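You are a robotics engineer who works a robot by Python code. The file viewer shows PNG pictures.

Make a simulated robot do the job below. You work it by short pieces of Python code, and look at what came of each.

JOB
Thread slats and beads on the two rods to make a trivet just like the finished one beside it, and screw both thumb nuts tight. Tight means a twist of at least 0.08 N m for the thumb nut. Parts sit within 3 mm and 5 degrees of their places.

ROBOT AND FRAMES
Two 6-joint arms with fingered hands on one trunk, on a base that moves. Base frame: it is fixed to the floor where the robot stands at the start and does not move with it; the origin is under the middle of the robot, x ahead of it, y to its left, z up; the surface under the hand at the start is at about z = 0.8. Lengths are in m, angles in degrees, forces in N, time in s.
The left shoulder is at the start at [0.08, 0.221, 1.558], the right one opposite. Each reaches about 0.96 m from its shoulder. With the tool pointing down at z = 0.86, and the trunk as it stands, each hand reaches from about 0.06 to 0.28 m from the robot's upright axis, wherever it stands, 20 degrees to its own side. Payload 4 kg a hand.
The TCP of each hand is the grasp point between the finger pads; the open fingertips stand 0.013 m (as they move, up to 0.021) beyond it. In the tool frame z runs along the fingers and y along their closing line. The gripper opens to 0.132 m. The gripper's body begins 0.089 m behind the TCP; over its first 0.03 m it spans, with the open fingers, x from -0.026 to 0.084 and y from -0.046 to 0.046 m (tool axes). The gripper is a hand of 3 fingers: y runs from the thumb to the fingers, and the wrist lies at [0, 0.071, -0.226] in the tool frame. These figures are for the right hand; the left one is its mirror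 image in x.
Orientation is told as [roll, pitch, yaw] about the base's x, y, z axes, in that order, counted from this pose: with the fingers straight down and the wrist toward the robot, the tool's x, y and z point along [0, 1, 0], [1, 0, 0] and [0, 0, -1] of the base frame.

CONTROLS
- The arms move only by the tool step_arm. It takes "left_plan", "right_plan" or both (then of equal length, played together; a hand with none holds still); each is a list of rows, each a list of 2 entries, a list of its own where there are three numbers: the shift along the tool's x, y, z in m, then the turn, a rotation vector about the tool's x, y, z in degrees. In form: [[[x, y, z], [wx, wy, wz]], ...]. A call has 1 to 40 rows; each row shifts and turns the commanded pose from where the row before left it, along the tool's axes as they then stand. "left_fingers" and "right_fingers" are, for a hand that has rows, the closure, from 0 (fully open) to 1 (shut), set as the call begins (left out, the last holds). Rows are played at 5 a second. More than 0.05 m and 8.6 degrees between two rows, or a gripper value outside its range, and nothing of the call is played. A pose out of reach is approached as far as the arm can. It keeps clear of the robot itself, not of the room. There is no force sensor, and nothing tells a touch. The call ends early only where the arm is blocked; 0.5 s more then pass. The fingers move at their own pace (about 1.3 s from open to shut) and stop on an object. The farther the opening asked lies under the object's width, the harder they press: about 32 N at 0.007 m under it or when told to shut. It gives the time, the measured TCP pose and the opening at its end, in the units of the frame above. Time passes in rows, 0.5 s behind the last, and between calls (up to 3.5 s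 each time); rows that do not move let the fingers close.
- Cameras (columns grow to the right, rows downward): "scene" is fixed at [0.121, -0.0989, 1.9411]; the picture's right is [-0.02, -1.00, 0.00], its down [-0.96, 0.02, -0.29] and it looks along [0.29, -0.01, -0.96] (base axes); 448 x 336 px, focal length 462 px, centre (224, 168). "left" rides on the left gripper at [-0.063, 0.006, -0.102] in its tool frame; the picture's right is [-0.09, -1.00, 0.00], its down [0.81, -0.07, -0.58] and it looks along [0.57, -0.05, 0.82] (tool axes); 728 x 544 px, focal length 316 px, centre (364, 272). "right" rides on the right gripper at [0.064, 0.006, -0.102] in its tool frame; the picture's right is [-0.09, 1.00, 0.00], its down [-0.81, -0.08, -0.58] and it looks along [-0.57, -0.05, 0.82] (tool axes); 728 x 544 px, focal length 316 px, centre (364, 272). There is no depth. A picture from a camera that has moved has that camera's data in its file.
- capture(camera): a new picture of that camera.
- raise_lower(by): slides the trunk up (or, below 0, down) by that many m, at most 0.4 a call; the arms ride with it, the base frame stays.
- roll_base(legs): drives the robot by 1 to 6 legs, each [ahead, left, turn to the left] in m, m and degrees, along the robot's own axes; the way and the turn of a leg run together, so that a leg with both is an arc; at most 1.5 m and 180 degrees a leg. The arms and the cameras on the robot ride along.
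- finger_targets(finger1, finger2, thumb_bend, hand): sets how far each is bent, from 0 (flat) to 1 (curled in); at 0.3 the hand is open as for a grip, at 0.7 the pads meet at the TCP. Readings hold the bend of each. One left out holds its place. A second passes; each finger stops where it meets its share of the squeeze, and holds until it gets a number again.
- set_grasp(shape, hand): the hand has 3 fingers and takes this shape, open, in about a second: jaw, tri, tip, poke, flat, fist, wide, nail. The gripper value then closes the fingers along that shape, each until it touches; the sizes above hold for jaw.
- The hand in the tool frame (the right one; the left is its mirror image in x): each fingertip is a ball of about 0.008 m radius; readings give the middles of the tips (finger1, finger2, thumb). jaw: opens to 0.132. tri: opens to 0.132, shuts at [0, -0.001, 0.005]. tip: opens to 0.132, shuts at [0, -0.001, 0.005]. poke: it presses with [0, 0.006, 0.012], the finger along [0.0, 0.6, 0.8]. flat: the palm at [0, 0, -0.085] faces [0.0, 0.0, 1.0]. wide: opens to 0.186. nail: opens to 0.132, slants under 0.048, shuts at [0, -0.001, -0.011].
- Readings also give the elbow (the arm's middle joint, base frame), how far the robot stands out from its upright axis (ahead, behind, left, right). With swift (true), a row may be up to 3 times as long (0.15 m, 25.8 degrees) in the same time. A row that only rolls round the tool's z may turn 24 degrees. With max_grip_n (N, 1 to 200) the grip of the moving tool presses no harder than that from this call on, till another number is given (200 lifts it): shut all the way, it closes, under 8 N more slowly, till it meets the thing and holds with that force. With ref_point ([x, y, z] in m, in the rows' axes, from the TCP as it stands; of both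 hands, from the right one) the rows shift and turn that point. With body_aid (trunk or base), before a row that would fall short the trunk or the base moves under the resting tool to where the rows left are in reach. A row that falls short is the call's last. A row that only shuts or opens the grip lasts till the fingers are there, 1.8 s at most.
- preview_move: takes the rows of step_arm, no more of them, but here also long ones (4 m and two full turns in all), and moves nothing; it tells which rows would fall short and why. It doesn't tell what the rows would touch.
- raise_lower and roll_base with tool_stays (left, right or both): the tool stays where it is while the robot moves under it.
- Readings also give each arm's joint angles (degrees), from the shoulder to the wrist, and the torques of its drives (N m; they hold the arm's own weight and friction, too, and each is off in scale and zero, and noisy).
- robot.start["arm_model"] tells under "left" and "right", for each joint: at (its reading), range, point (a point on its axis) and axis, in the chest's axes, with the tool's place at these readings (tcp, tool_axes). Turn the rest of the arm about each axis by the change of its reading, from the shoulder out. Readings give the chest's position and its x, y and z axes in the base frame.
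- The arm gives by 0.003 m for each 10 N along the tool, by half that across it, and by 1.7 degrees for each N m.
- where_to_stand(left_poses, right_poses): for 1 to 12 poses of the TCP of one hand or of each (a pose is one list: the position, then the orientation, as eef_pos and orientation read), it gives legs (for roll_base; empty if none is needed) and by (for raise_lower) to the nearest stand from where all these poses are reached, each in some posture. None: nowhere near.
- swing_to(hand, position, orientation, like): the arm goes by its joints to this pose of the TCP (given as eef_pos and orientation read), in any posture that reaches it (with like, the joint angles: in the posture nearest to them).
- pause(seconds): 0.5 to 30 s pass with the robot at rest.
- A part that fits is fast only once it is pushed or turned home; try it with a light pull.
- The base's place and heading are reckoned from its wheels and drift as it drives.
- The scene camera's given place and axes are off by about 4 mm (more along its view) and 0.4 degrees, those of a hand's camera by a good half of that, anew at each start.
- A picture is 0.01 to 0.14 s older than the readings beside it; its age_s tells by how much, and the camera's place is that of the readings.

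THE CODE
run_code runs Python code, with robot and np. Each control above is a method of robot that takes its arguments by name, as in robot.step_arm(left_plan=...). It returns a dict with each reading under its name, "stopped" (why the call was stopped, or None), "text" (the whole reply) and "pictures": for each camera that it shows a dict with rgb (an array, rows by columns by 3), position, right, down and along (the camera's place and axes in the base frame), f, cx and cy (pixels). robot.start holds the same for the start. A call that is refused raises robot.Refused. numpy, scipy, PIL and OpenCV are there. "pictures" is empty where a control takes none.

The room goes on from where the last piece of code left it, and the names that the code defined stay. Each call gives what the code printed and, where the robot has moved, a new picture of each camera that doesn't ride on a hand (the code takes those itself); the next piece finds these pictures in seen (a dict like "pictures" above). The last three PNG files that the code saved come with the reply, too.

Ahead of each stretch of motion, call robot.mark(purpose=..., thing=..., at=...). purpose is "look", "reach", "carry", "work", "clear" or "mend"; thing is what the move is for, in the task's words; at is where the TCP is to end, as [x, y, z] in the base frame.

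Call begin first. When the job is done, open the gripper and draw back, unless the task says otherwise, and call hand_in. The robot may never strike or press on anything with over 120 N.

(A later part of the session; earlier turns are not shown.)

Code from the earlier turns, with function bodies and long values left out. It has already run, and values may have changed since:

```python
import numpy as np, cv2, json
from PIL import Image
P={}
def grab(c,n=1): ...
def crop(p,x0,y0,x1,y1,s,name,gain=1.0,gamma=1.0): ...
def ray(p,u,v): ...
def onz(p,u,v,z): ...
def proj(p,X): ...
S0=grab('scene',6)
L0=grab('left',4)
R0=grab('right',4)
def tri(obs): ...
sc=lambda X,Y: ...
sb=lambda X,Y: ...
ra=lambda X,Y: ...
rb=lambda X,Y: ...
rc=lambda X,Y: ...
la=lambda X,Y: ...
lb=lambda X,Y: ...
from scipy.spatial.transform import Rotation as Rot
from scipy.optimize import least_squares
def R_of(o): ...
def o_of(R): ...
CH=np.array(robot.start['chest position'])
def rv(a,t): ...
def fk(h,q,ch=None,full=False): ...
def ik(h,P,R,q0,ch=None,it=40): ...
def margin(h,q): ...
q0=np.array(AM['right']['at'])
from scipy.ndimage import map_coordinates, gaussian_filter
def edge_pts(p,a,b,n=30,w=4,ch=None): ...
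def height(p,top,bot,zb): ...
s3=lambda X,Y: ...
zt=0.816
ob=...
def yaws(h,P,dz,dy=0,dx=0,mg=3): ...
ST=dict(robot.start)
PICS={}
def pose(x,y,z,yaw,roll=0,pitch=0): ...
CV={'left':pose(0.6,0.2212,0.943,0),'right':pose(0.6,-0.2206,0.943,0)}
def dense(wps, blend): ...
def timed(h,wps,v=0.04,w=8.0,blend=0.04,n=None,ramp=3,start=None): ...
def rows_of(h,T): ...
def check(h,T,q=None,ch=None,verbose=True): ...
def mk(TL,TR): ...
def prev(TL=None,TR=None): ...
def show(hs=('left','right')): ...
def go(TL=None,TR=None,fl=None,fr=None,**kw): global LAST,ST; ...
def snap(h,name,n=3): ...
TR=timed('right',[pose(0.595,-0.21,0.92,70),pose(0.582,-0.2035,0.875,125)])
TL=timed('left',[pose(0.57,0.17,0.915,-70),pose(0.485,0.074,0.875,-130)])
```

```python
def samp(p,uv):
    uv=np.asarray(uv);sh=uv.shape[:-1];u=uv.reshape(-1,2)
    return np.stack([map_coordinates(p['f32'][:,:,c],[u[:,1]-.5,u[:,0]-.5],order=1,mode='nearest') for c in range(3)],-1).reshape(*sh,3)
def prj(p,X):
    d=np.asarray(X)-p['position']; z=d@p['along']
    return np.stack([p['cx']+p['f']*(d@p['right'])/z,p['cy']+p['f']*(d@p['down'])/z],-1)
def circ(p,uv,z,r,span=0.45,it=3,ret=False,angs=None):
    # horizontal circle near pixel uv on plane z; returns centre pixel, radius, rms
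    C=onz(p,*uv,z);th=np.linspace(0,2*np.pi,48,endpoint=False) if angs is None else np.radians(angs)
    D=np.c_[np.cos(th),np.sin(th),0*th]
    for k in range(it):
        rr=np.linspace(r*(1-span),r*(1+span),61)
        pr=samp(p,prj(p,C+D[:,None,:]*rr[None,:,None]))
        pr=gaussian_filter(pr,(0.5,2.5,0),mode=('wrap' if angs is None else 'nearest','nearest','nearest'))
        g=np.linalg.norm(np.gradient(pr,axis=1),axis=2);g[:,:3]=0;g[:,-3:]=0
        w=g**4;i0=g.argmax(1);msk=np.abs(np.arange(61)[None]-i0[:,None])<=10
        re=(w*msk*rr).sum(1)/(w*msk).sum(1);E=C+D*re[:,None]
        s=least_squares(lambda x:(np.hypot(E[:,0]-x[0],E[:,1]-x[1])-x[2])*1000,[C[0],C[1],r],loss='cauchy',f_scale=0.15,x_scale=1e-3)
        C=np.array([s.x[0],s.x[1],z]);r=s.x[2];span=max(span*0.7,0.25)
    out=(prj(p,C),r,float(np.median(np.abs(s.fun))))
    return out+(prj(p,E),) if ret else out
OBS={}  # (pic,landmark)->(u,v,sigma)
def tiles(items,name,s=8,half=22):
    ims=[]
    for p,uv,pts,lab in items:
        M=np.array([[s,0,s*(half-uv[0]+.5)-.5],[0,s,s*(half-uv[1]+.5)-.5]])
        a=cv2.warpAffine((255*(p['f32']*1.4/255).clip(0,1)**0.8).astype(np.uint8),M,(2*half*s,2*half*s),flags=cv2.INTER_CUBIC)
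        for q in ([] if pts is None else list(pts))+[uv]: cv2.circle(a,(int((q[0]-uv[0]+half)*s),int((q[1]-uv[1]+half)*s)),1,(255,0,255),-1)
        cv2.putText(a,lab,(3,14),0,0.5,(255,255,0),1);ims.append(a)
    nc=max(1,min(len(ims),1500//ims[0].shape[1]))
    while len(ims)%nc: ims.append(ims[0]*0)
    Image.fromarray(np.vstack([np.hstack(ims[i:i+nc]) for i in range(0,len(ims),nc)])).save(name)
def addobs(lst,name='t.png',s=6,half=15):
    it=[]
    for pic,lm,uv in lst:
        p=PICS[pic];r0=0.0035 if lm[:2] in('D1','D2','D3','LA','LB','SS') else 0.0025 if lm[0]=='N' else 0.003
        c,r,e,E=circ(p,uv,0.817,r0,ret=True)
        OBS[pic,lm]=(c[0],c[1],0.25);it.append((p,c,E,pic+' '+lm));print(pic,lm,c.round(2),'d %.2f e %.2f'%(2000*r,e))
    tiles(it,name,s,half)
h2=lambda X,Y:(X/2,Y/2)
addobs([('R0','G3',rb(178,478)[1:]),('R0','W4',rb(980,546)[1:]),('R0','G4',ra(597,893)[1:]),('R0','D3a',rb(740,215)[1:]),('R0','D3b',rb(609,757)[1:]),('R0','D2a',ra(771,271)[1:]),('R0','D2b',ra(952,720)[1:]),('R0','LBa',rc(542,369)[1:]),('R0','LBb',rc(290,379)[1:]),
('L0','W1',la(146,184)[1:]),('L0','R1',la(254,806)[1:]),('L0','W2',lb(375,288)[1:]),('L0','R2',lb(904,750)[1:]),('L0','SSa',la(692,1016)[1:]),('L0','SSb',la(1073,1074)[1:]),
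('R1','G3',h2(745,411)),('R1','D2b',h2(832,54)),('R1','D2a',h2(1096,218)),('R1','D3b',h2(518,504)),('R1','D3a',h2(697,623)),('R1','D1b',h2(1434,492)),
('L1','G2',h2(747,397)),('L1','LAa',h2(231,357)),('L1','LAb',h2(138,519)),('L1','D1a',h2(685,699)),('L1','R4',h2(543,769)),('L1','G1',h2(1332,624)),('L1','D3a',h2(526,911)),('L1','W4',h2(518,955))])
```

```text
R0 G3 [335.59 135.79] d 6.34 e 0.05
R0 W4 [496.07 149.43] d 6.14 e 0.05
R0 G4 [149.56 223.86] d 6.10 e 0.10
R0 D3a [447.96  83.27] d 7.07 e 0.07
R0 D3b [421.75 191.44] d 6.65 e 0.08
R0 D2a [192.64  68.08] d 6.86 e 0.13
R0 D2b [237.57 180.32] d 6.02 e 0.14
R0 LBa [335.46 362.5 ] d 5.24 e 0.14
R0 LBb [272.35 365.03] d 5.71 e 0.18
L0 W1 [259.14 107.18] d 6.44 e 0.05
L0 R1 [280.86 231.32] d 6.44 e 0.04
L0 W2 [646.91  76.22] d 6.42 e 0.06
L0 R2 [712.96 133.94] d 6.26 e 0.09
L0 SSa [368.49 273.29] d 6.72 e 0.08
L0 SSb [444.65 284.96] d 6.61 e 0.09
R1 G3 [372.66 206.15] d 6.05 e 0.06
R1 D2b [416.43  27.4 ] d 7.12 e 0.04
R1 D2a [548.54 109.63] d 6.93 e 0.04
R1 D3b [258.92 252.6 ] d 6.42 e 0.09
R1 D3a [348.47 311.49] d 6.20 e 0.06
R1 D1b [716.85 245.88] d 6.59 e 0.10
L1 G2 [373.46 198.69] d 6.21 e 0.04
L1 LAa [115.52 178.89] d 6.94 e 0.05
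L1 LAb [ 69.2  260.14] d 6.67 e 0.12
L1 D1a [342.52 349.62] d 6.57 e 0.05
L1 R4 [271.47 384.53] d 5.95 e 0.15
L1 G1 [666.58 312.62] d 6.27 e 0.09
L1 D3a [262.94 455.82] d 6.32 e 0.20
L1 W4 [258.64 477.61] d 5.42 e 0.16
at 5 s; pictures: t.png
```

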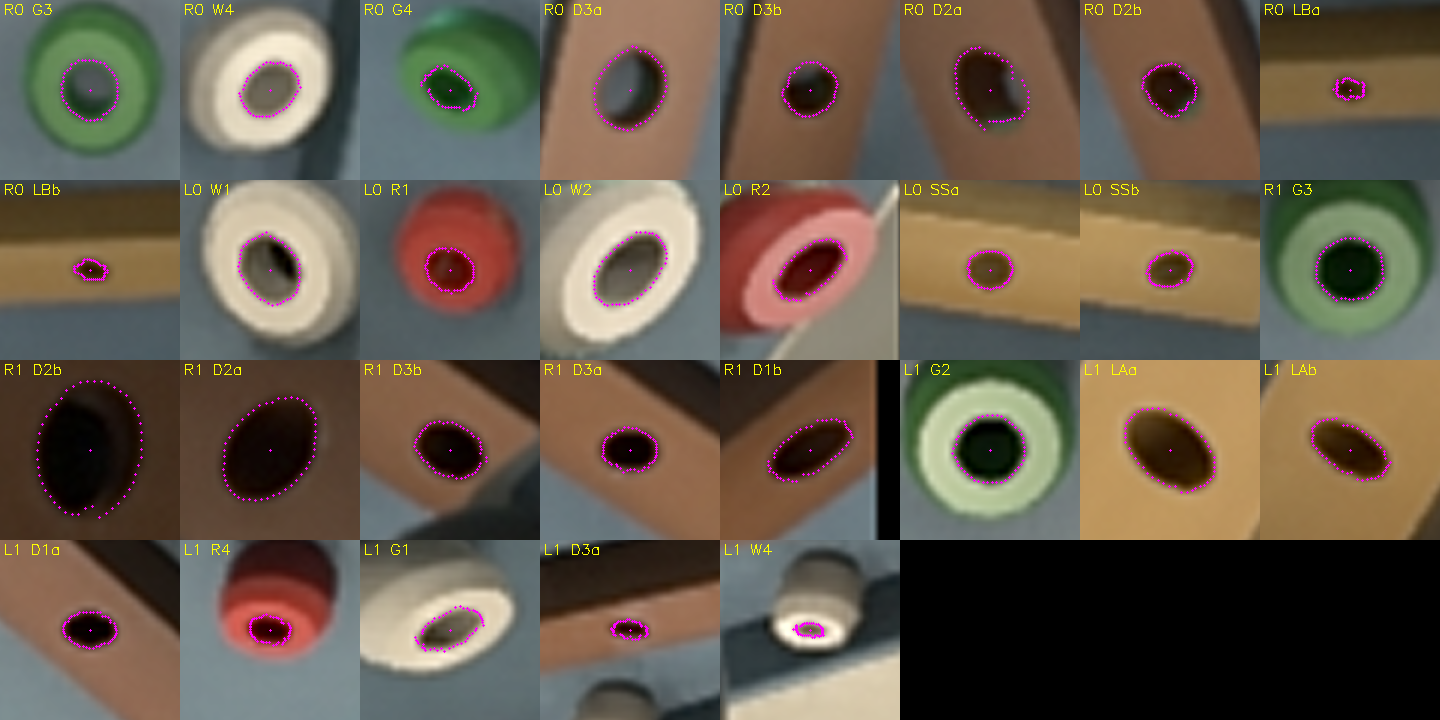

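```python
OBS['L1','W1']=OBS.pop(('L1','G1'))
for k in [('R0','G4'),('R0','D2a'),('R0','LBa'),('R0','LBb'),('L1','D3a'),('L1','W4')]: OBS[k]=OBS[k][:2]+(0.45,)
def camRT(p): 
    R=np.c_[p['right'],p['down'],p['along']];U,_,V=np.linalg.svd(R);return p['position'],U@V
def given_mount(h):
    ts=[];rs=[]
    for p in PICS.values():
        if p.get('hand')==h:
            Rt=R_of(p['ori']);c,R=camRT(p);ts.append(Rt.T@(c-p['eef']));rs.append(Rt.T@R)
    return np.mean(ts,0),Rot.from_matrix(rs).mean().as_matrix()
LM={};GL=dict(zb=0.816,zs=0.817,sp=0.07);EXTRA=[]
rvm=lambda v:Rot.from_rotvec(v).as_matrix()
MOUNT={};TP={}
def is_slat(l): return l[:2] in('D1','D2','D3','LA','LB','SS') and l[2:] in 'ab'
def is_bead(l): return len(l)==2 and l[0] in 'GWR' and l[1].isdigit()
def BA(verbose=True,only=None):
    from scipy.sparse import lil_matrix
    GM={h:given_mount(h) for h in ('left','right')}
    obs={k:v for k,v in OBS.items() if only is None or k[0] in only}
    pics=sorted({k[0] for k in obs});lms=sorted({k[1] for k in obs})
    for (pc,l),o in obs.items():
        if l not in LM: LM[l]=onz(PICS[pc],o[0],o[1],0.992 if l.startswith('tip') else 0.817)
    ip={k:15+6*i for i,k in enumerate(pics)};il={k:15+6*len(pics)+3*i for i,k in enumerate(lms)}
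    x0=np.zeros(15+6*len(pics)+3*len(lms));x0[12:15]=[GL['zb']*1e3,GL['zs']*1e3,GL['sp']*1e3]
    for l in lms:x0[il[l]:il[l]+3]=LM[l]*1e3
    pre={}
    for k in pics:
        p=PICS[k];h=p['hand'];c,R=camRT(p);Rc=R@GM[h][1].T;Re=R_of(p['ori'])
        pre[k]=(p['eef'],Re,c-Rc@GM[h][0],Rot.from_matrix(Rc@Re.T).as_rotvec())
    by={k:[(l,o) for (pc,l),o in obs.items() if pc==k] for k in pics}
    def unpack(x):
        M={h:(GM[h][0]+x[6*i:6*i+3]*1e-3,rv3(x[6*i+3:6*i+6]*1e-3)@GM[h][1]) for i,h in enumerate(('left','right'))}
        T={k:(pre[k][0]+x[ip[k]:ip[k]+3]*1e-3,rv3(x[ip[k]+3:ip[k]+6]*1e-3)@pre[k][1]) for k in pics}
        return M,T
    def f(x,det=False):
        M,T=unpack(x);r=[x[0:3]/2.3,x[3:6]/4.2,x[6:9]/2.3,x[9:12]/4.2,[(x[14]-70)/0.5,(x[12]-816)/10,(x[13]-817)/10]];D={}
        for k in pics:
            d=x[ip[k]:ip[k]+6];p=PICS[k]
            r+=[d[:3]/SE[0],d[3:]/SE[1],(T[k][0]-pre[k][2])*1e3/SE[2],(d[3:]-pre[k][3]*1e3)/SE[3]]
            m=M[p['hand']];c=T[k][0]+T[k][1]@m[0];R=T[k][1]@m[1]
            X=np.array([x[il[l]:il[l]+3] for l,o in by[k]])*1e-3;O=np.array([o for l,o in by[k]])
            Y=(X-c)@R;e=Y[:,:2]/Y[:,2:]*p['f']+[p['cx'],p['cy']]-O[:,:2]
            if det:
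                for (l,o),ee in zip(by[k],e):D[k,l]=ee
            r.append((e/O[:,2:]).ravel())
        for l in lms:
            X=x[il[l]:il[l]+3]
            if is_bead(l): r.append([(X[2]-x[12])/0.1])
            elif is_slat(l):
                r.append([(X[2]-x[13])/0.1])
                if l[2]=='a' and l[:2]+'b' in il: r.append([(np.linalg.norm(X-x[il[l[:2]+'b']:il[l[:2]+'b']+3])-x[14])/0.1])
            else: r.append((X-LM[l]*1e3)/50)
        for fn in EXTRA: r.append(fn({l:x[il[l]:il[l]+3] for l in lms},x[12:15]))
        return D if det else np.concatenate(r)
    s=least_squares(f,x0,loss='soft_l1',f_scale=2,x_scale=1,max_nfev=30);x=s.x
    M,T=unpack(x);MOUNT.update(M);TP.update(T);GL.update(zb=x[12]*1e-3,zs=x[13]*1e-3,sp=x[14]*1e-3)
    for l in lms: LM[l]=x[il[l]:il[l]+3]*1e-3
    sd=np.sqrt(np.diag(np.linalg.inv(s.jac.T@s.jac)))
    D=f(x,True)
    print('GL',{k:round(v,4) for k,v in GL.items()},sd[12:15],'rms',np.sqrt(np.mean(np.square(list(D.values())))),'big',{k:v.round(1).tolist() for k,v in D.items() if np.abs(v).max()>0.7})
    print('mount',M['left'][0],x[:6].round(1),sd[:6].round(1),M['right'][0],x[6:12].round(1),sd[6:12].round(1))
    if verbose:
        for k in pics: print(k,'true-eef',x[ip[k]:ip[k]+6].round(1),'true-cam',((T[k][0]-pre[k][2])*1e3).round(1),(x[ip[k]+3:ip[k]+6]-pre[k][3]*1e3).round(1),'true-cmd',((T[k][0]-PICS[k]['cmd'][:3])*1e3).round(1),(Rot.from_matrix(T[k][1]@R_of(PICS[k]['cmd'][3:]).T).as_rotvec()*1e3).round(1))
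        for l in lms: print(l,LM[l],sd[il[l]:il[l]+3].round(1),end=' | ')
def rv3(v):
    t=np.linalg.norm(v)
    return np.eye(3) if t<1e-12 else rv(v,t)
SE=[0.7,2.0,0.7,2.0]
BA()
```

```text
GL {'zb': np.float64(0.8163), 'zs': np.float64(0.8172), 'sp': np.float64(0.0701)} [1.8266 1.7848 0.2704] rms 0.05775840678686686 big {}
mount [-0.0633  0.0069 -0.1015] [ 1.4  0.4  0.6  0.3 -1.   1.4] [0.7 1.1 1.7 2.4 3.  2.6] [ 0.0667  0.0046 -0.1022] [ 3.6 -1.2 -0.6  0.4  1.9 -1.6] [0.7 0.7 1.7 2.7 2.9 2.8]
L0 true-eef [-0.4 -0.3  0.3 -1.   0.7 -0.2] true-cam [ 0.4  0.3 -0.3] [ 1.  -0.7  0.2] true-cmd [ 0.   0.7 -0.2] [-1.  -1.1 -2. ]
L1 true-eef [-0.  -0.5 -0.3 -1.  -0.2  0.1] true-cam [0.1 0.4 0.2] [ 1.3  0.3 -0.4] true-cmd [-1.2 -0.5  0.3] [ 0.3 -1.3 -5.2]
R0 true-eef [ 0.2 -0.  -0.1  0.2  0.9  0.8] true-cam [-0.2  0.2  0. ] [ 0.1 -0.9  0.2] true-cmd [ 0.1 -0.1 -0.2] [ 0.2  0.9 -1. ]
R1 true-eef [ 0.  -0.3  0.1  0.8  0.5 -0.6] true-cam [-0.   0.2  0. ] [-0.8 -0.5  0.1] true-cmd [-2.  -0.1  1.5] [-1.2  3.3 -5.8]
D1a [ 0.5723 -0.0086  0.8172] [0.6 0.9 1.8] | D1b [ 0.5022 -0.0106  0.8172] [0.5 1.3 1.8] | D2a [ 0.5001 -0.1533  0.8172] [0.5 0.6 1.8] | D2b [ 0.5053 -0.2232  0.8172] [0.5 0.5 1.8] | D3a [ 0.6547 -0.1754  0.8172] [0.5 0.4 1.8] | D3b [ 0.6395 -0.2439  0.8172] [0.5 0.5 1.8] | G2 [0.4876 0.0763 0.8163] [0.5 0.8 1.8] | G3 [ 0.5809 -0.1995  0.8163] [0.4 0.4 1.8] | G4 [ 0.4235 -0.2514  0.8163] [1.1 0.8 1.8] | LAa [ 0.403  -0.0253  0.8172] [0.5 1.3 1.8] | LAb [ 0.4148 -0.0944  0.8172] [0.5 1.4 1.8] | LBa [ 0.5474 -0.4313  0.8172] [1.  1.5 1.8] | LBb [ 0.4773 -0.4293  0.8172] [1.1 1.5 1.8] | R1 [0.6623 0.2842 0.8163] [0.9 0.8 1.8] | R2 [0.3676 0.1834 0.8163] [1.2 0.8 1.8] | R4 [ 0.5733 -0.0831  0.8163] [0.7 1.  1.8] | SSa [0.5878 0.3185 0.8172] [0.8 0.9 1.8] | SSb [0.518  0.3251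 0.8172] [0.9 0.9 1.8] | W1 [0.671  0.1949 0.8163] [1.  0.6 1.8] | W2 [0.4321 0.156  0.8163] [0.9 0.7 1.8] | W4 [ 0.6905 -0.2185  0.8163] [0.7 0.6 1.8] |
at 5 s; pictures: none, as the robot has not moved
```

```python
def cal(name,T=None):
    p=dict(PICS[name]);m=MOUNT[p['hand']]
    if T is None:
        if name in TP: T=TP[name]
        else:
            gm=given_mount(p['hand']);c,R=camRT(p);Rc=R@gm[1].T;Re=R_of(p['ori'])
            T=((p['eef']+c-Rc@gm[0])/2,Rot.from_matrix([Rc,Re]).mean().as_matrix())
    R=T[1]@m[1];p.update(position=T[0]+T[1]@m[0],right=R[:,0],down=R[:,1],along=R[:,2],T=T);return p
def tool(name): return cal(name,(np.zeros(3),np.eye(3)))
def sphere(p,C,r,n=60):
    d=C-p['position'];L=np.linalg.norm(d);d=d/L;a=np.cross(d,[0.3,0.5,0.1]);a/=np.linalg.norm(a);b=np.cross(d,a);th=np.linspace(0,2*np.pi,n)[:,None]
    return prj(p,C-d*r*r/L+(a*np.cos(th)+b*np.sin(th))*r*np.sqrt(1-r*r/L/L))
def ring(p,C,r,n=40,R=np.eye(3)):
    th=np.linspace(0,2*np.pi,n,endpoint=False);return prj(p,C+r*np.c_[np.cos(th),np.sin(th),0*th]@R.T)
def view(p,box,s,name,pts=(),gain=1.6,gamma=0.8):
    x0,y0,x1,y1=box
    a=cv2.resize((255*(p['f32'][y0:y1,x0:x1]*gain/255).clip(0,1)**gamma).astype(np.uint8),None,fx=s,fy=s,interpolation=cv2.INTER_CUBIC)
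    cols=[(255,0,255),(255,255,0),(0,255,255),(255,80,0)]
    for i,g in enumerate(pts):
        for q in np.reshape(g,(-1,2)): cv2.circle(a,(int((q[0]-x0)*s),int((q[1]-y0)*s)),1,cols[i%4],-1)
    if name: Image.fromarray(a).save(name)
    return a
for nm in ('L1','R1'):
    p=tool(nm);sg=1 if nm[0]=='R' else -1
    tips=[[sg*.012,.0262,.0055],[-sg*.012,.0262,.0055],[0,-.0272,.0041]]
    view(p,(240,160,500,320),5,nm+'.png',[sphere(p,np.array(t),0.008) for t in tips],2.0)
```

```text
at 5 s; pictures: L1.png, R1.png
```

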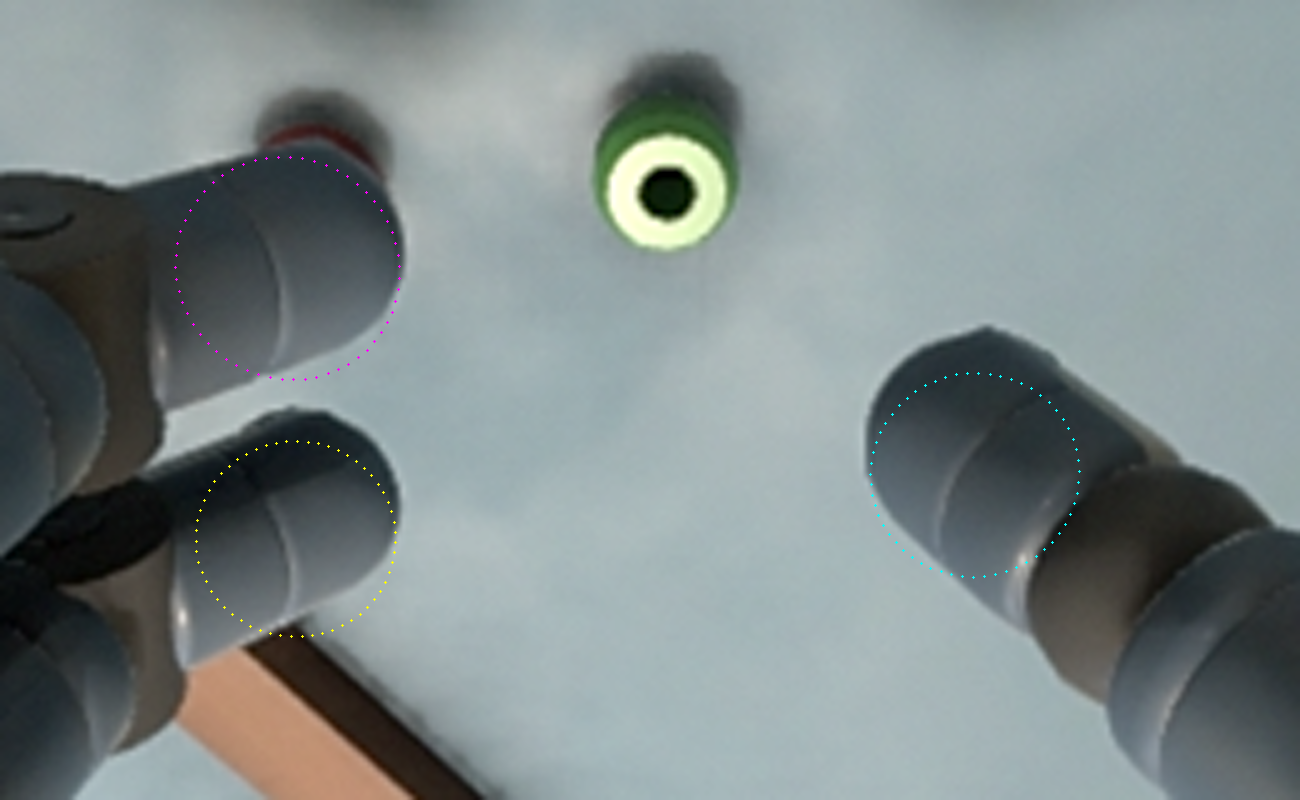

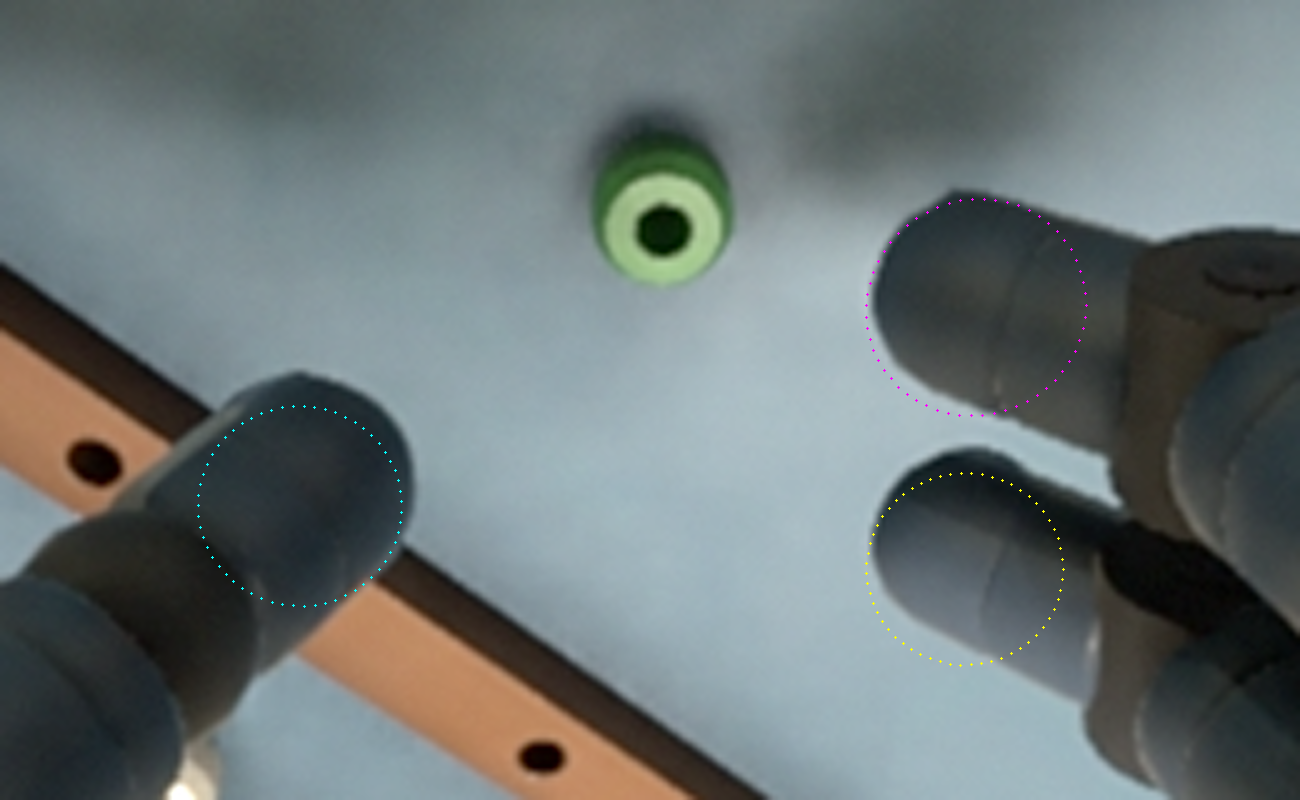

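```python
TR=timed('right',[pose(0.584,-0.201,0.845,125),pose(0.584,-0.201,0.8180,125)],v=0.012,blend=0.015,n=10)
TL=timed('left',[pose(0.4905,0.077,0.85,-178),pose(0.4905,0.077,0.8190,-178)],v=0.012,blend=0.012)
check('left',TL);check('right',TR)
robot.mark(purpose='reach',thing='green beads',at=[0.582,-0.201,0.819])
go(TL,TR)
for h,nm in (('left','L2'),('right','R2')):
    p=snap(h,nm);print(p['tips']);crop(p,0,0,728,544,2,nm+'.png',1.8,0.8)
```

```text
left 11 rows; min margin 30.5 at 7 [ -23.    2.    0.   74.  -24.  -41. -141.] end [ -23.    3.    0.   69.  -26.  -38. -139.]
right 10 rows; min margin 39.4 at 9 [-10.  23.   0.  41. -46. -54. -91.] end [-10.  23.   0.  41. -46. -54. -91.]
left cmd [   0.4905    0.077     0.819     0.        0.     -178.    ] err mm [-2.4 -1.   3.7] deg [ 0.   0.  -0.1] w 0.0361 q [-23.5, 2.1, 0.0, 70.9, -26.3, -38.7, -138.9]
right cmd [  0.584  -0.201   0.818   0.      0.    125.   ] err mm [-2.7  0.4  3.9] deg [-0.1  0.1 -0.2] w 0.0375 q [-9.6, 21.3, 0.0, 44.6, -44.6, -55.8, -92.6]
t 7.9 chest [0.0017, 0.0002, 1.5589] stopped None
[[-0.012   0.0265  0.0056]
 [ 0.0124  0.0266  0.0053]
 [-0.0002 -0.0271  0.0041]]
[[ 0.0119  0.0265  0.0054]
 [-0.0126  0.0268  0.0055]
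 [-0.0009 -0.0274  0.0041]]
at 8 s; pictures: scene, L2.png, R2.png
```

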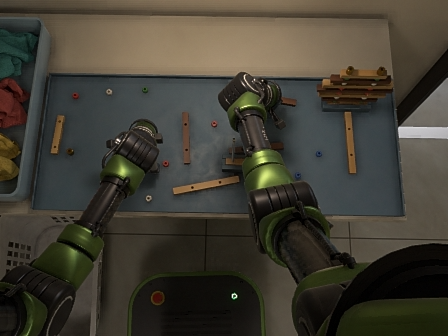

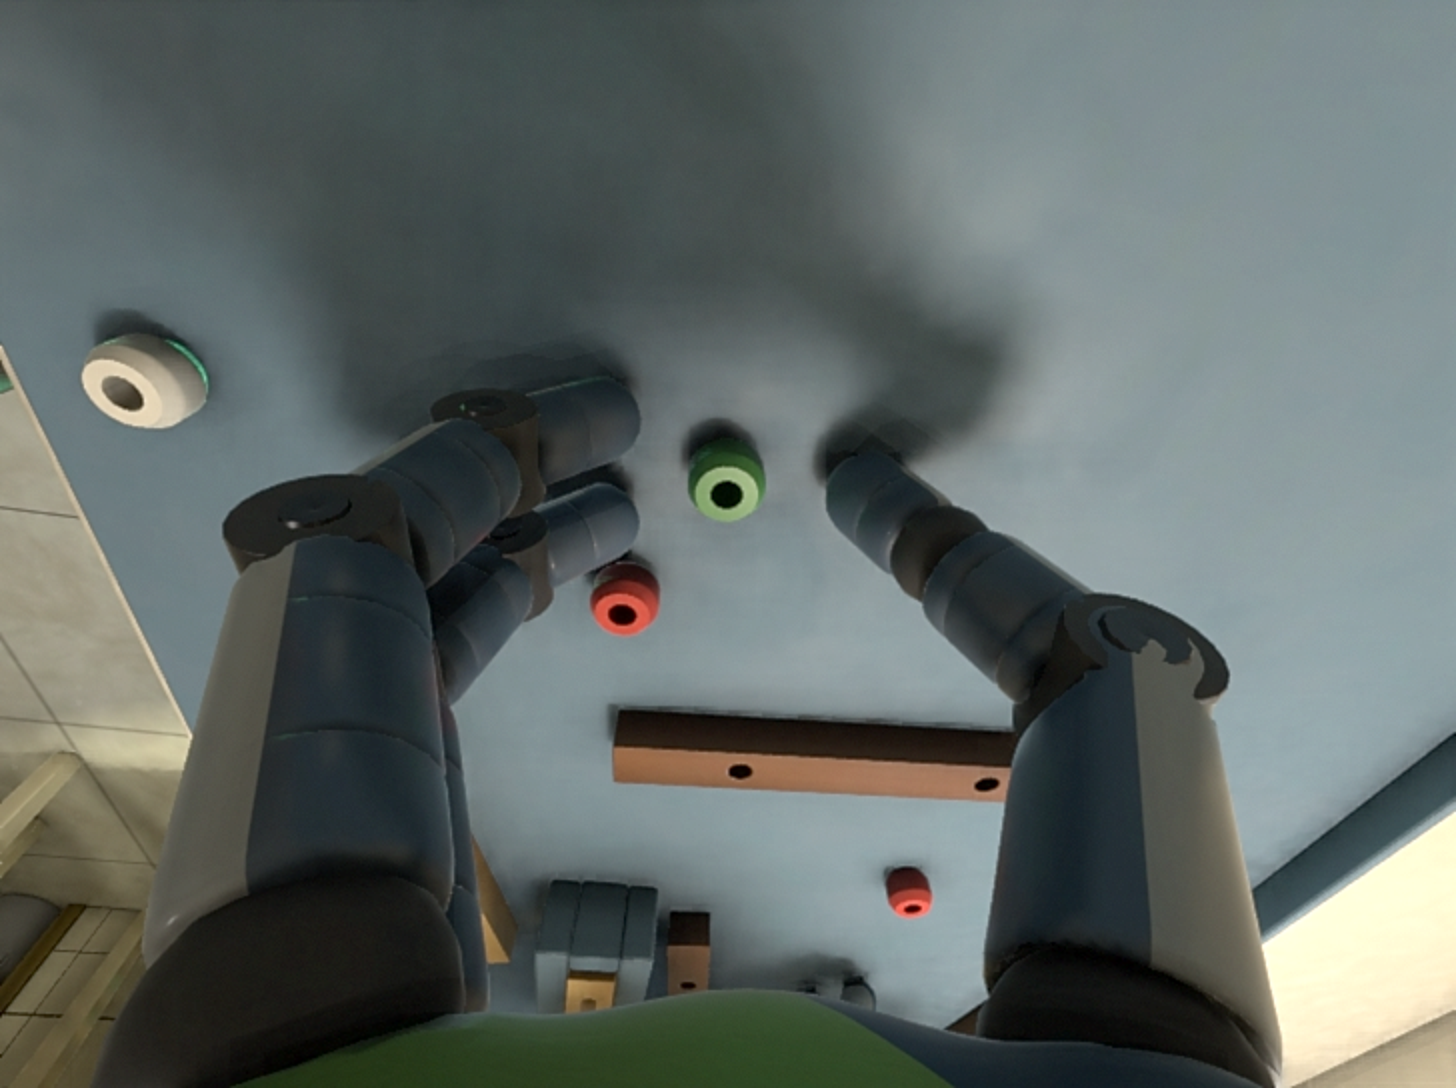

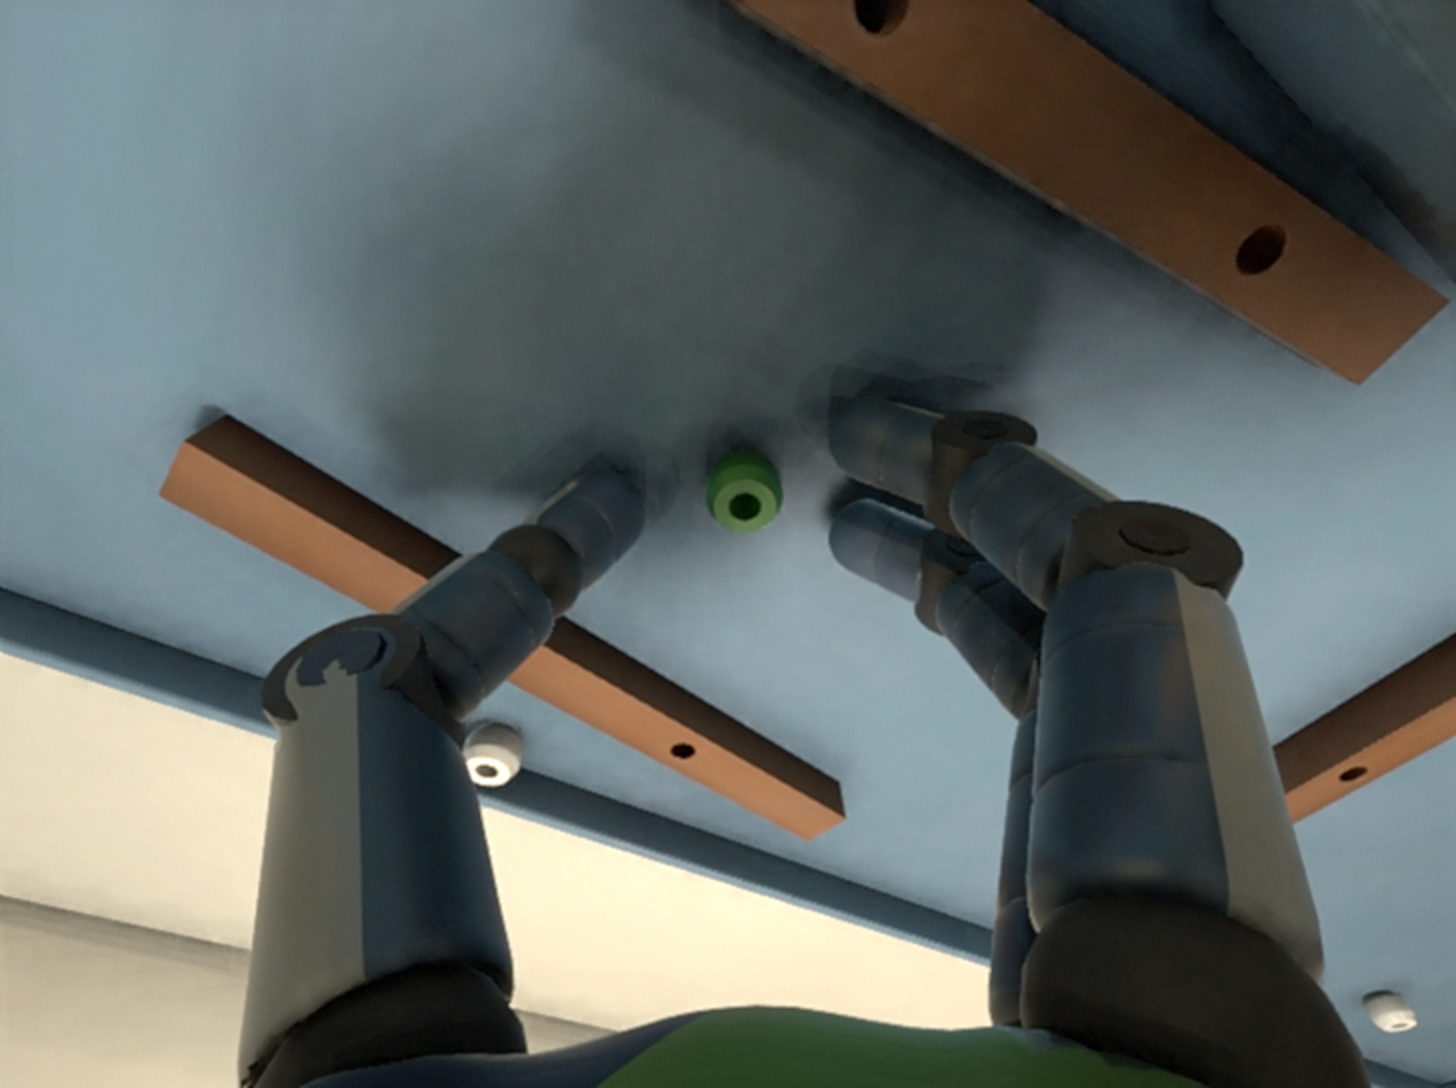

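```python
print(ST['left_joint torques'],ST['right_joint torques'])
addobs([('L2','G2',h2(726,494)),('L2','R3',h2(622,614)),('L2','W3',h2(122,393)),('L2','D1b',h2(740,771)),('L2','D1a',h2(987,784)),('L2','R4',h2(912,908)),
('R2','G3',h2(744,506)),('R2','D2a',h2(1261,249)),('R2','D3a',h2(683,751)),('R2','W4',h2(487,771)),('R2','D1a',h2(1353,773))])
BA()
for nm,l in (('L2','G2'),('R2','G3')):
    T=TP[nm];print('\n',nm,T[0],T[1].T@(LM[l]-T[0]))
    p=cal(nm);X=LM[l]
    view(p,(290,190,440,300),8,nm+'.png',[ring(p,X,0.0032),ring(p,X,0.0065),ring(p,X-[0,0,.006],0.008),ring(p,X-[0,0,.012],0.0065)],2.0)
```

```text
[0.51, 9.0, 1.58, 2.84, -0.1, 0.7, 0.15] [1.73, 12.6, -1.11, 3.83, -0.68, 0.46, 0.64]
L2 G2 [363.32 247.55] d 6.42 e 0.03
L2 R3 [311.1  307.57] d 6.43 e 0.04
L2 W3 [ 61.42 196.96] d 6.57 e 0.03
L2 D1b [370.15 385.84] d 6.78 e 0.06
L2 D1a [493.4  392.37] d 6.82 e 0.07
L2 R4 [456.38 454.52] d 6.20 e 0.10
R2 G3 [372.45 253.52] d 6.33 e 0.03
R2 D2a [630.43 125.4 ] d 7.14 e 0.04
R2 D3a [341.46 375.5 ] d 6.23 e 0.07
R2 W4 [243.4  385.67] d 6.02 e 0.06
R2 D1a [676.27 387.19] d 6.19 e 0.14
GL {'zb': np.float64(0.8168), 'zs': np.float64(0.8176), 'sp': np.float64(0.0701)} [1.6675 1.6531 0.1487] rms 0.05596200405411287 big {}
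mount [-0.0635  0.0073 -0.1016] [1.  1.3 0.7 1.9 0.2 1.2] [0.5 0.7 1.7 1.9 2.  2.1] [ 0.0667  0.0041 -0.1026] [ 3.3 -1.4 -0.6  0.3  1.6 -2.1] [0.5 0.6 1.7 1.7 2.1 2.1]
L0 true-eef [-0.2 -0.4  0.2 -0.5  0.6  0. ] true-cam [ 0.1  0.4 -0.3] [ 0.4 -0.6 -0.1] true-cmd [ 0.2  0.6 -0.3] [-0.5 -1.1 -1.7]
L1 true-eef [-0.  -0.9 -0.2 -1.5 -0.5  0.7] true-cam [0.6 0.3 0.4] [ 1.7  0.7 -0.4] true-cmd [-1.2 -0.9  0.4] [-0.1 -1.6 -4.5]
L2 true-eef [ 0.4  0.1  0.   0.8 -0.4 -0.9] true-cam [-0.7  0.5 -0.2] [-1.2 -0.1  0.4] true-cmd [-2.  -0.9  3.7] [ 0.8 -0.4 -2.6]
R0 true-eef [ 0.3 -0.2 -0.3 -0.1  1.4  1.2] true-cam [-0.4  0.3  0.2] [ 0.3 -1.2  0.3] true-cmd [ 0.2 -0.3 -0.4] [-0.1  1.4 -0.6]
R1 true-eef [-0.3 -0.2  0.   0.2  0.  -0.2] true-cam [-0.5  0.   0.2] [-0.9 -0.1  0.2] true-cmd [-2.3  0.   1.4] [-1.8  2.9 -5.4]
R2 true-eef [ 0.3 -0.3  0.3  0.9  1.  -0.7] true-cam [ 0.4  0.3 -0.3] [ 0.1 -0.8 -0.3] true-cmd [-2.4  0.1  4.2] [-0.1  2.4 -4.2]
D1a [ 0.572  -0.0089  0.8176] [0.4 0.4 1.7] | D1b [ 0.502  -0.0111  0.8176] [0.4 0.5 1.7] | D2a [ 0.5    -0.1535  0.8176] [0.4 0.4 1.7] | D2b [ 0.5052 -0.2234  0.8176] [0.4 0.4 1.7] | D3a [ 0.6545 -0.1756  0.8176] [0.4 0.4 1.7] | D3b [ 0.6393 -0.244   0.8176] [0.4 0.4 1.7] | G2 [0.4873 0.0759 0.8168] [0.4 0.5 1.7] | G3 [ 0.5807 -0.1997  0.8168] [0.4 0.4 1.7] | G4 [ 0.4236 -0.2516  0.8168] [0.8 0.7 1.7] | LAa [ 0.4029 -0.0254  0.8176] [0.4 0.7 1.7] | LAb [ 0.4147 -0.0944  0.8176] [0.4 0.7 1.7] | LBa [ 0.5474 -0.4313  0.8176] [0.9 1.3 1.7] | LBb [ 0.4773 -0.4292  0.8176] [0.9 1.2 1.7] | R1 [0.6624 0.2837 0.8168] [0.6 0.7 1.7] | R2 [0.3679 0.1832 0.8168] [1.  0.7 1.7] | R3 [0.4678 0.0419 0.8168] [0.4 0.6 1.7] | R4 [ 0.5729 -0.0832  0.8168] [0.5 0.6 1.7] | SSa [0.588  0.3181 0.8176] [0.6 0.7 1.7] | SSb [0.5183 0.3249 0.8176] [0.7 0.7 1.7] | W1 [0.671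  0.1947 0.8168] [0.6 0.5 1.7] | W2 [0.4324 0.1558 0.8168] [0.8 0.6 1.7] | W3 [0.3785 0.0834 0.8168] [0.7 0.6 1.7] | W4 [ 0.6902 -0.2185  0.8168] [0.5 0.4 1.7] | 
 L2 [0.4885 0.0761 0.8227] [0.0002 0.0012 0.0059]

 R2 [ 0.5816 -0.2009  0.8222] [0.     0.0015 0.0054]
at 8 s; pictures: t.png, L2.png, R2.png
```

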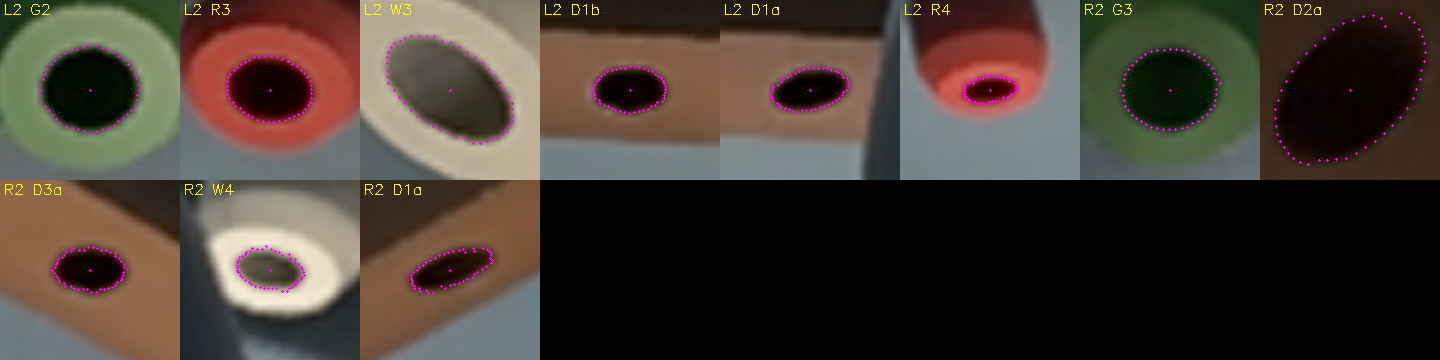

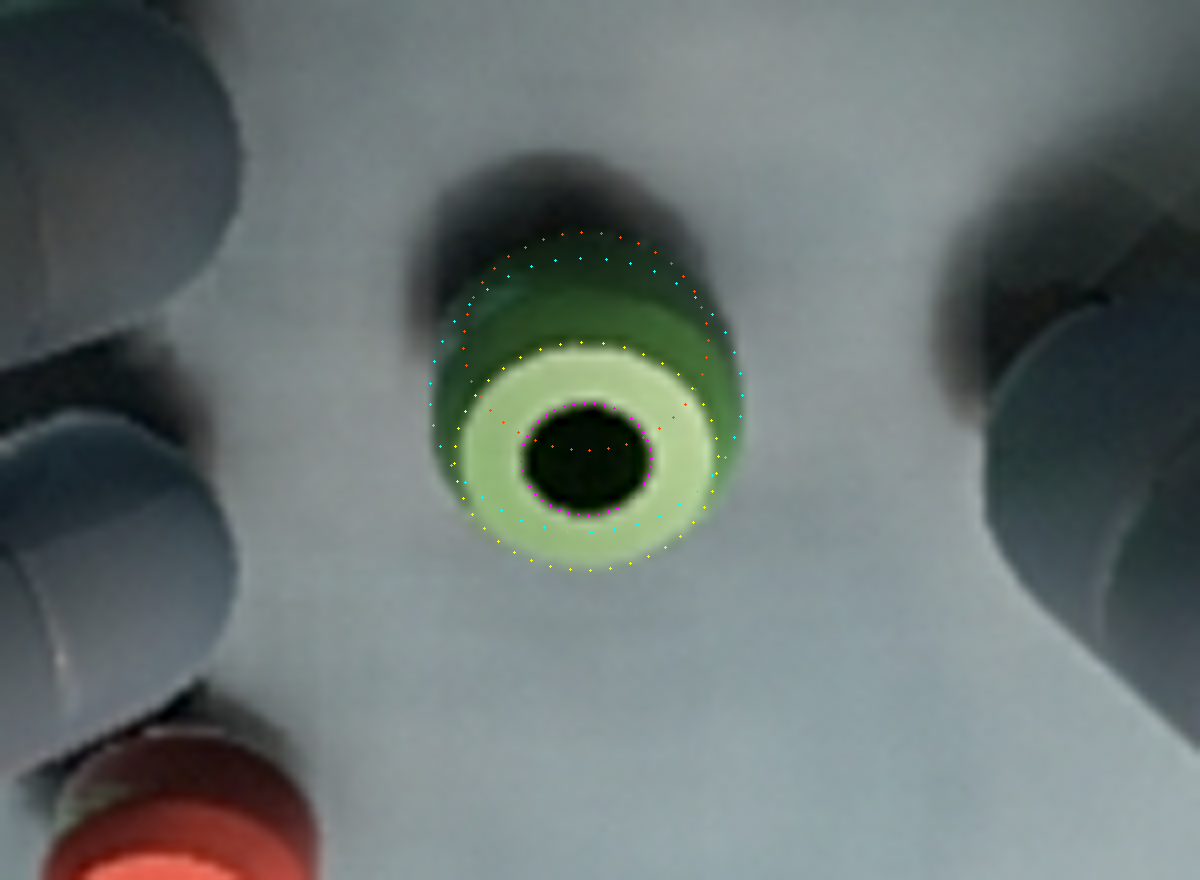

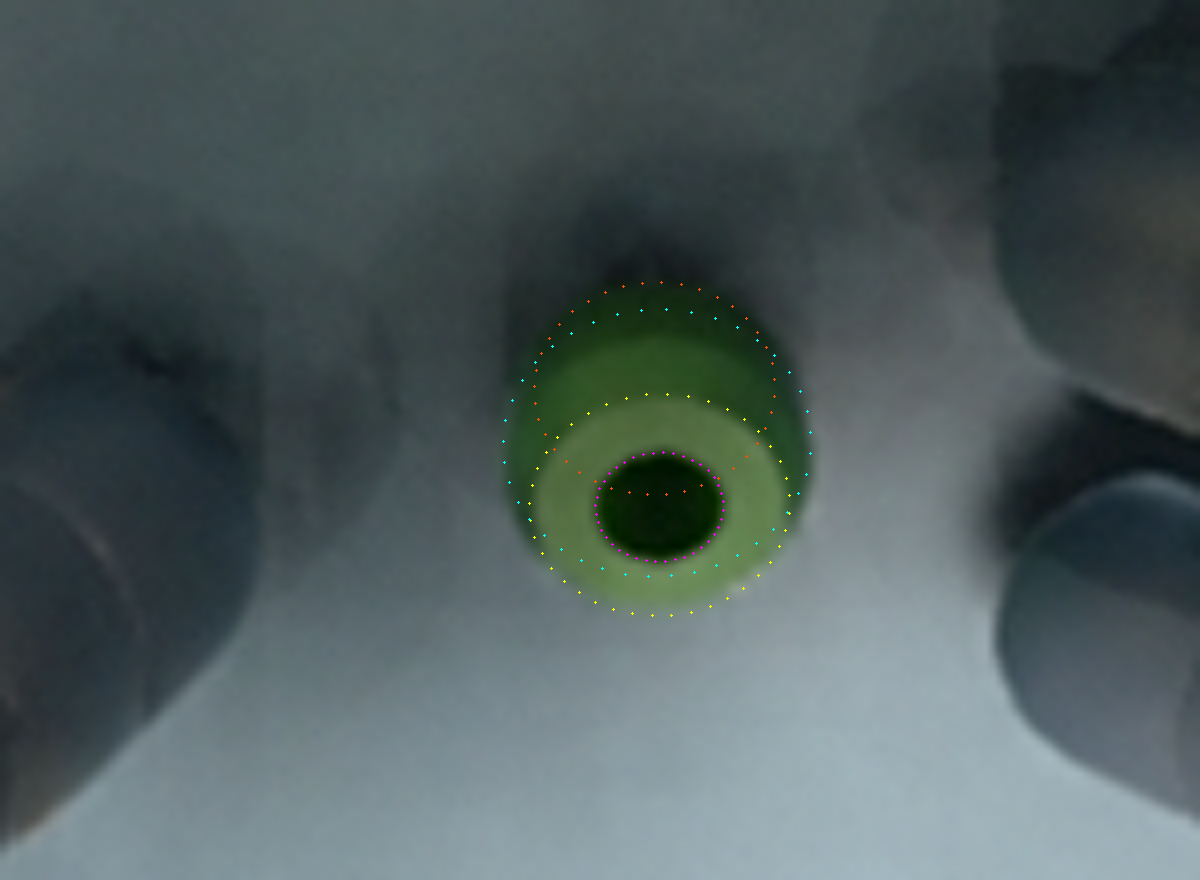

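```python
robot.mark(purpose='reach',thing='green bead',at=[0.582,-0.201,0.822])
c=CV['right'].copy();c[2]=0.8203
cl=CV['left'].copy();cl[2]=0.8217
go(np.array([cl]*7),np.array([c]*7),fr=1.0,max_grip_n=6)
print(ST['right_bend'],ST['right_fingertips'],ST['right_joint torques'],ST['left_joint torques'])
p=snap('right','R3');view(p,(270,170,480,330),6,'a.png',gain=2.2)
```

```text
left cmd [   0.4905    0.077     0.8217    0.        0.     -178.    ] err mm [-2.5 -0.7  1.1] deg [-0.   0.1 -0. ] w 0.0354 q [-23.6, 1.9, 0.0, 71.2, -26.3, -38.9, -138.9]
right cmd [  0.584   -0.201    0.8203   0.       0.     125.    ] err mm [-1.6  0.7  3.2] deg [-0.1  0.1 -0.3] w 0.0068 q [-9.6, 21.0, 0.0, 45.3, -44.4, -56.2, -92.8]
t 9.8 chest [0.0034, -0.0003, 1.5585] stopped None
[0.66, 0.69, 0.68] [[0.0124, 0.0142, 0.0058], [-0.0121, 0.0101, 0.0067], [-0.0003, -0.0125, 0.004]] [2.41, 13.02, -1.63, 3.31, -1.25, -0.13, 0.42] [0.58, 8.94, 1.49, 4.43, -0.35, 0.62, 0.24]
at 10 s; pictures: scene, a.png
```

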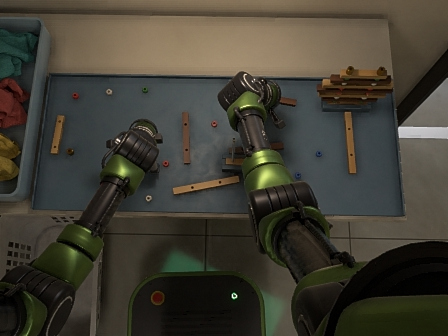

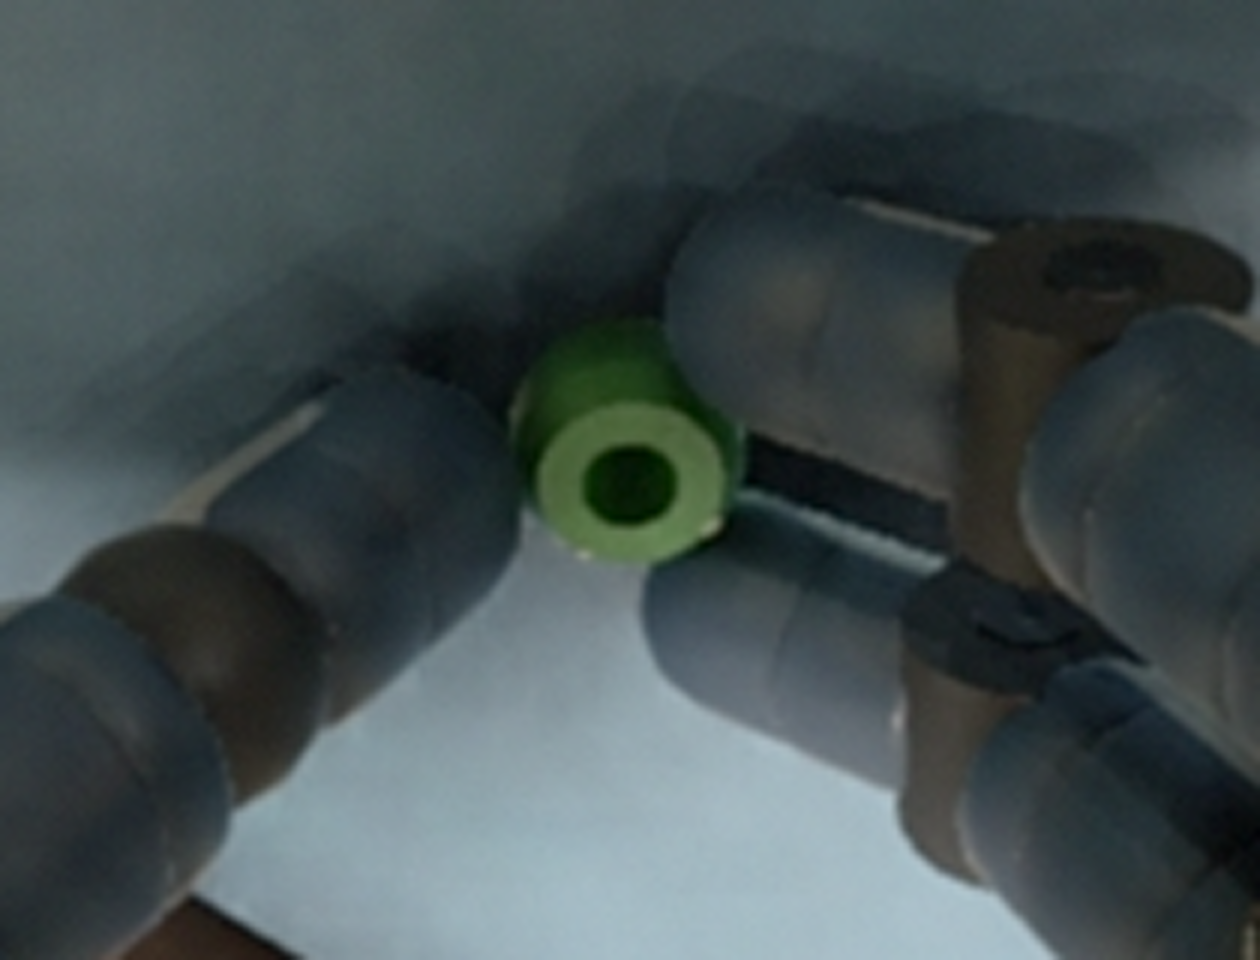

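```python
robot.mark(purpose='carry',thing='green bead',at=[0.584,-0.201,0.86])
go(None,timed('right',[pose(0.584,-0.201,0.86,125)],v=0.012))
print(ST['right_bend'],ST['right_fingertips'],ST['right_joint torques'])
p=snap('right','R4');view(p,(270,170,480,330),6,'a.png',gain=2.2)
```

```text
right cmd [  0.584  -0.201   0.86    0.      0.    125.   ] err mm [-1.5 -0.3  1.6] deg [0.2 0.  0.2] w 0.0053 q [-9.5, 16.8, 0.0, 58.7, -40.8, -62.6, -100.4]
t 11.6 chest [0.0043, 0.0012, 1.5583] stopped None
[0.67, 0.7, 0.68] [[0.0121, 0.0131, 0.0062], [-0.0123, 0.007, 0.005], [0.0003, -0.0116, 0.0034]] [1.48, 14.54, -1.42, 5.04, -1.0, -0.02, 0.45]
at 12 s; pictures: scene, a.png
```

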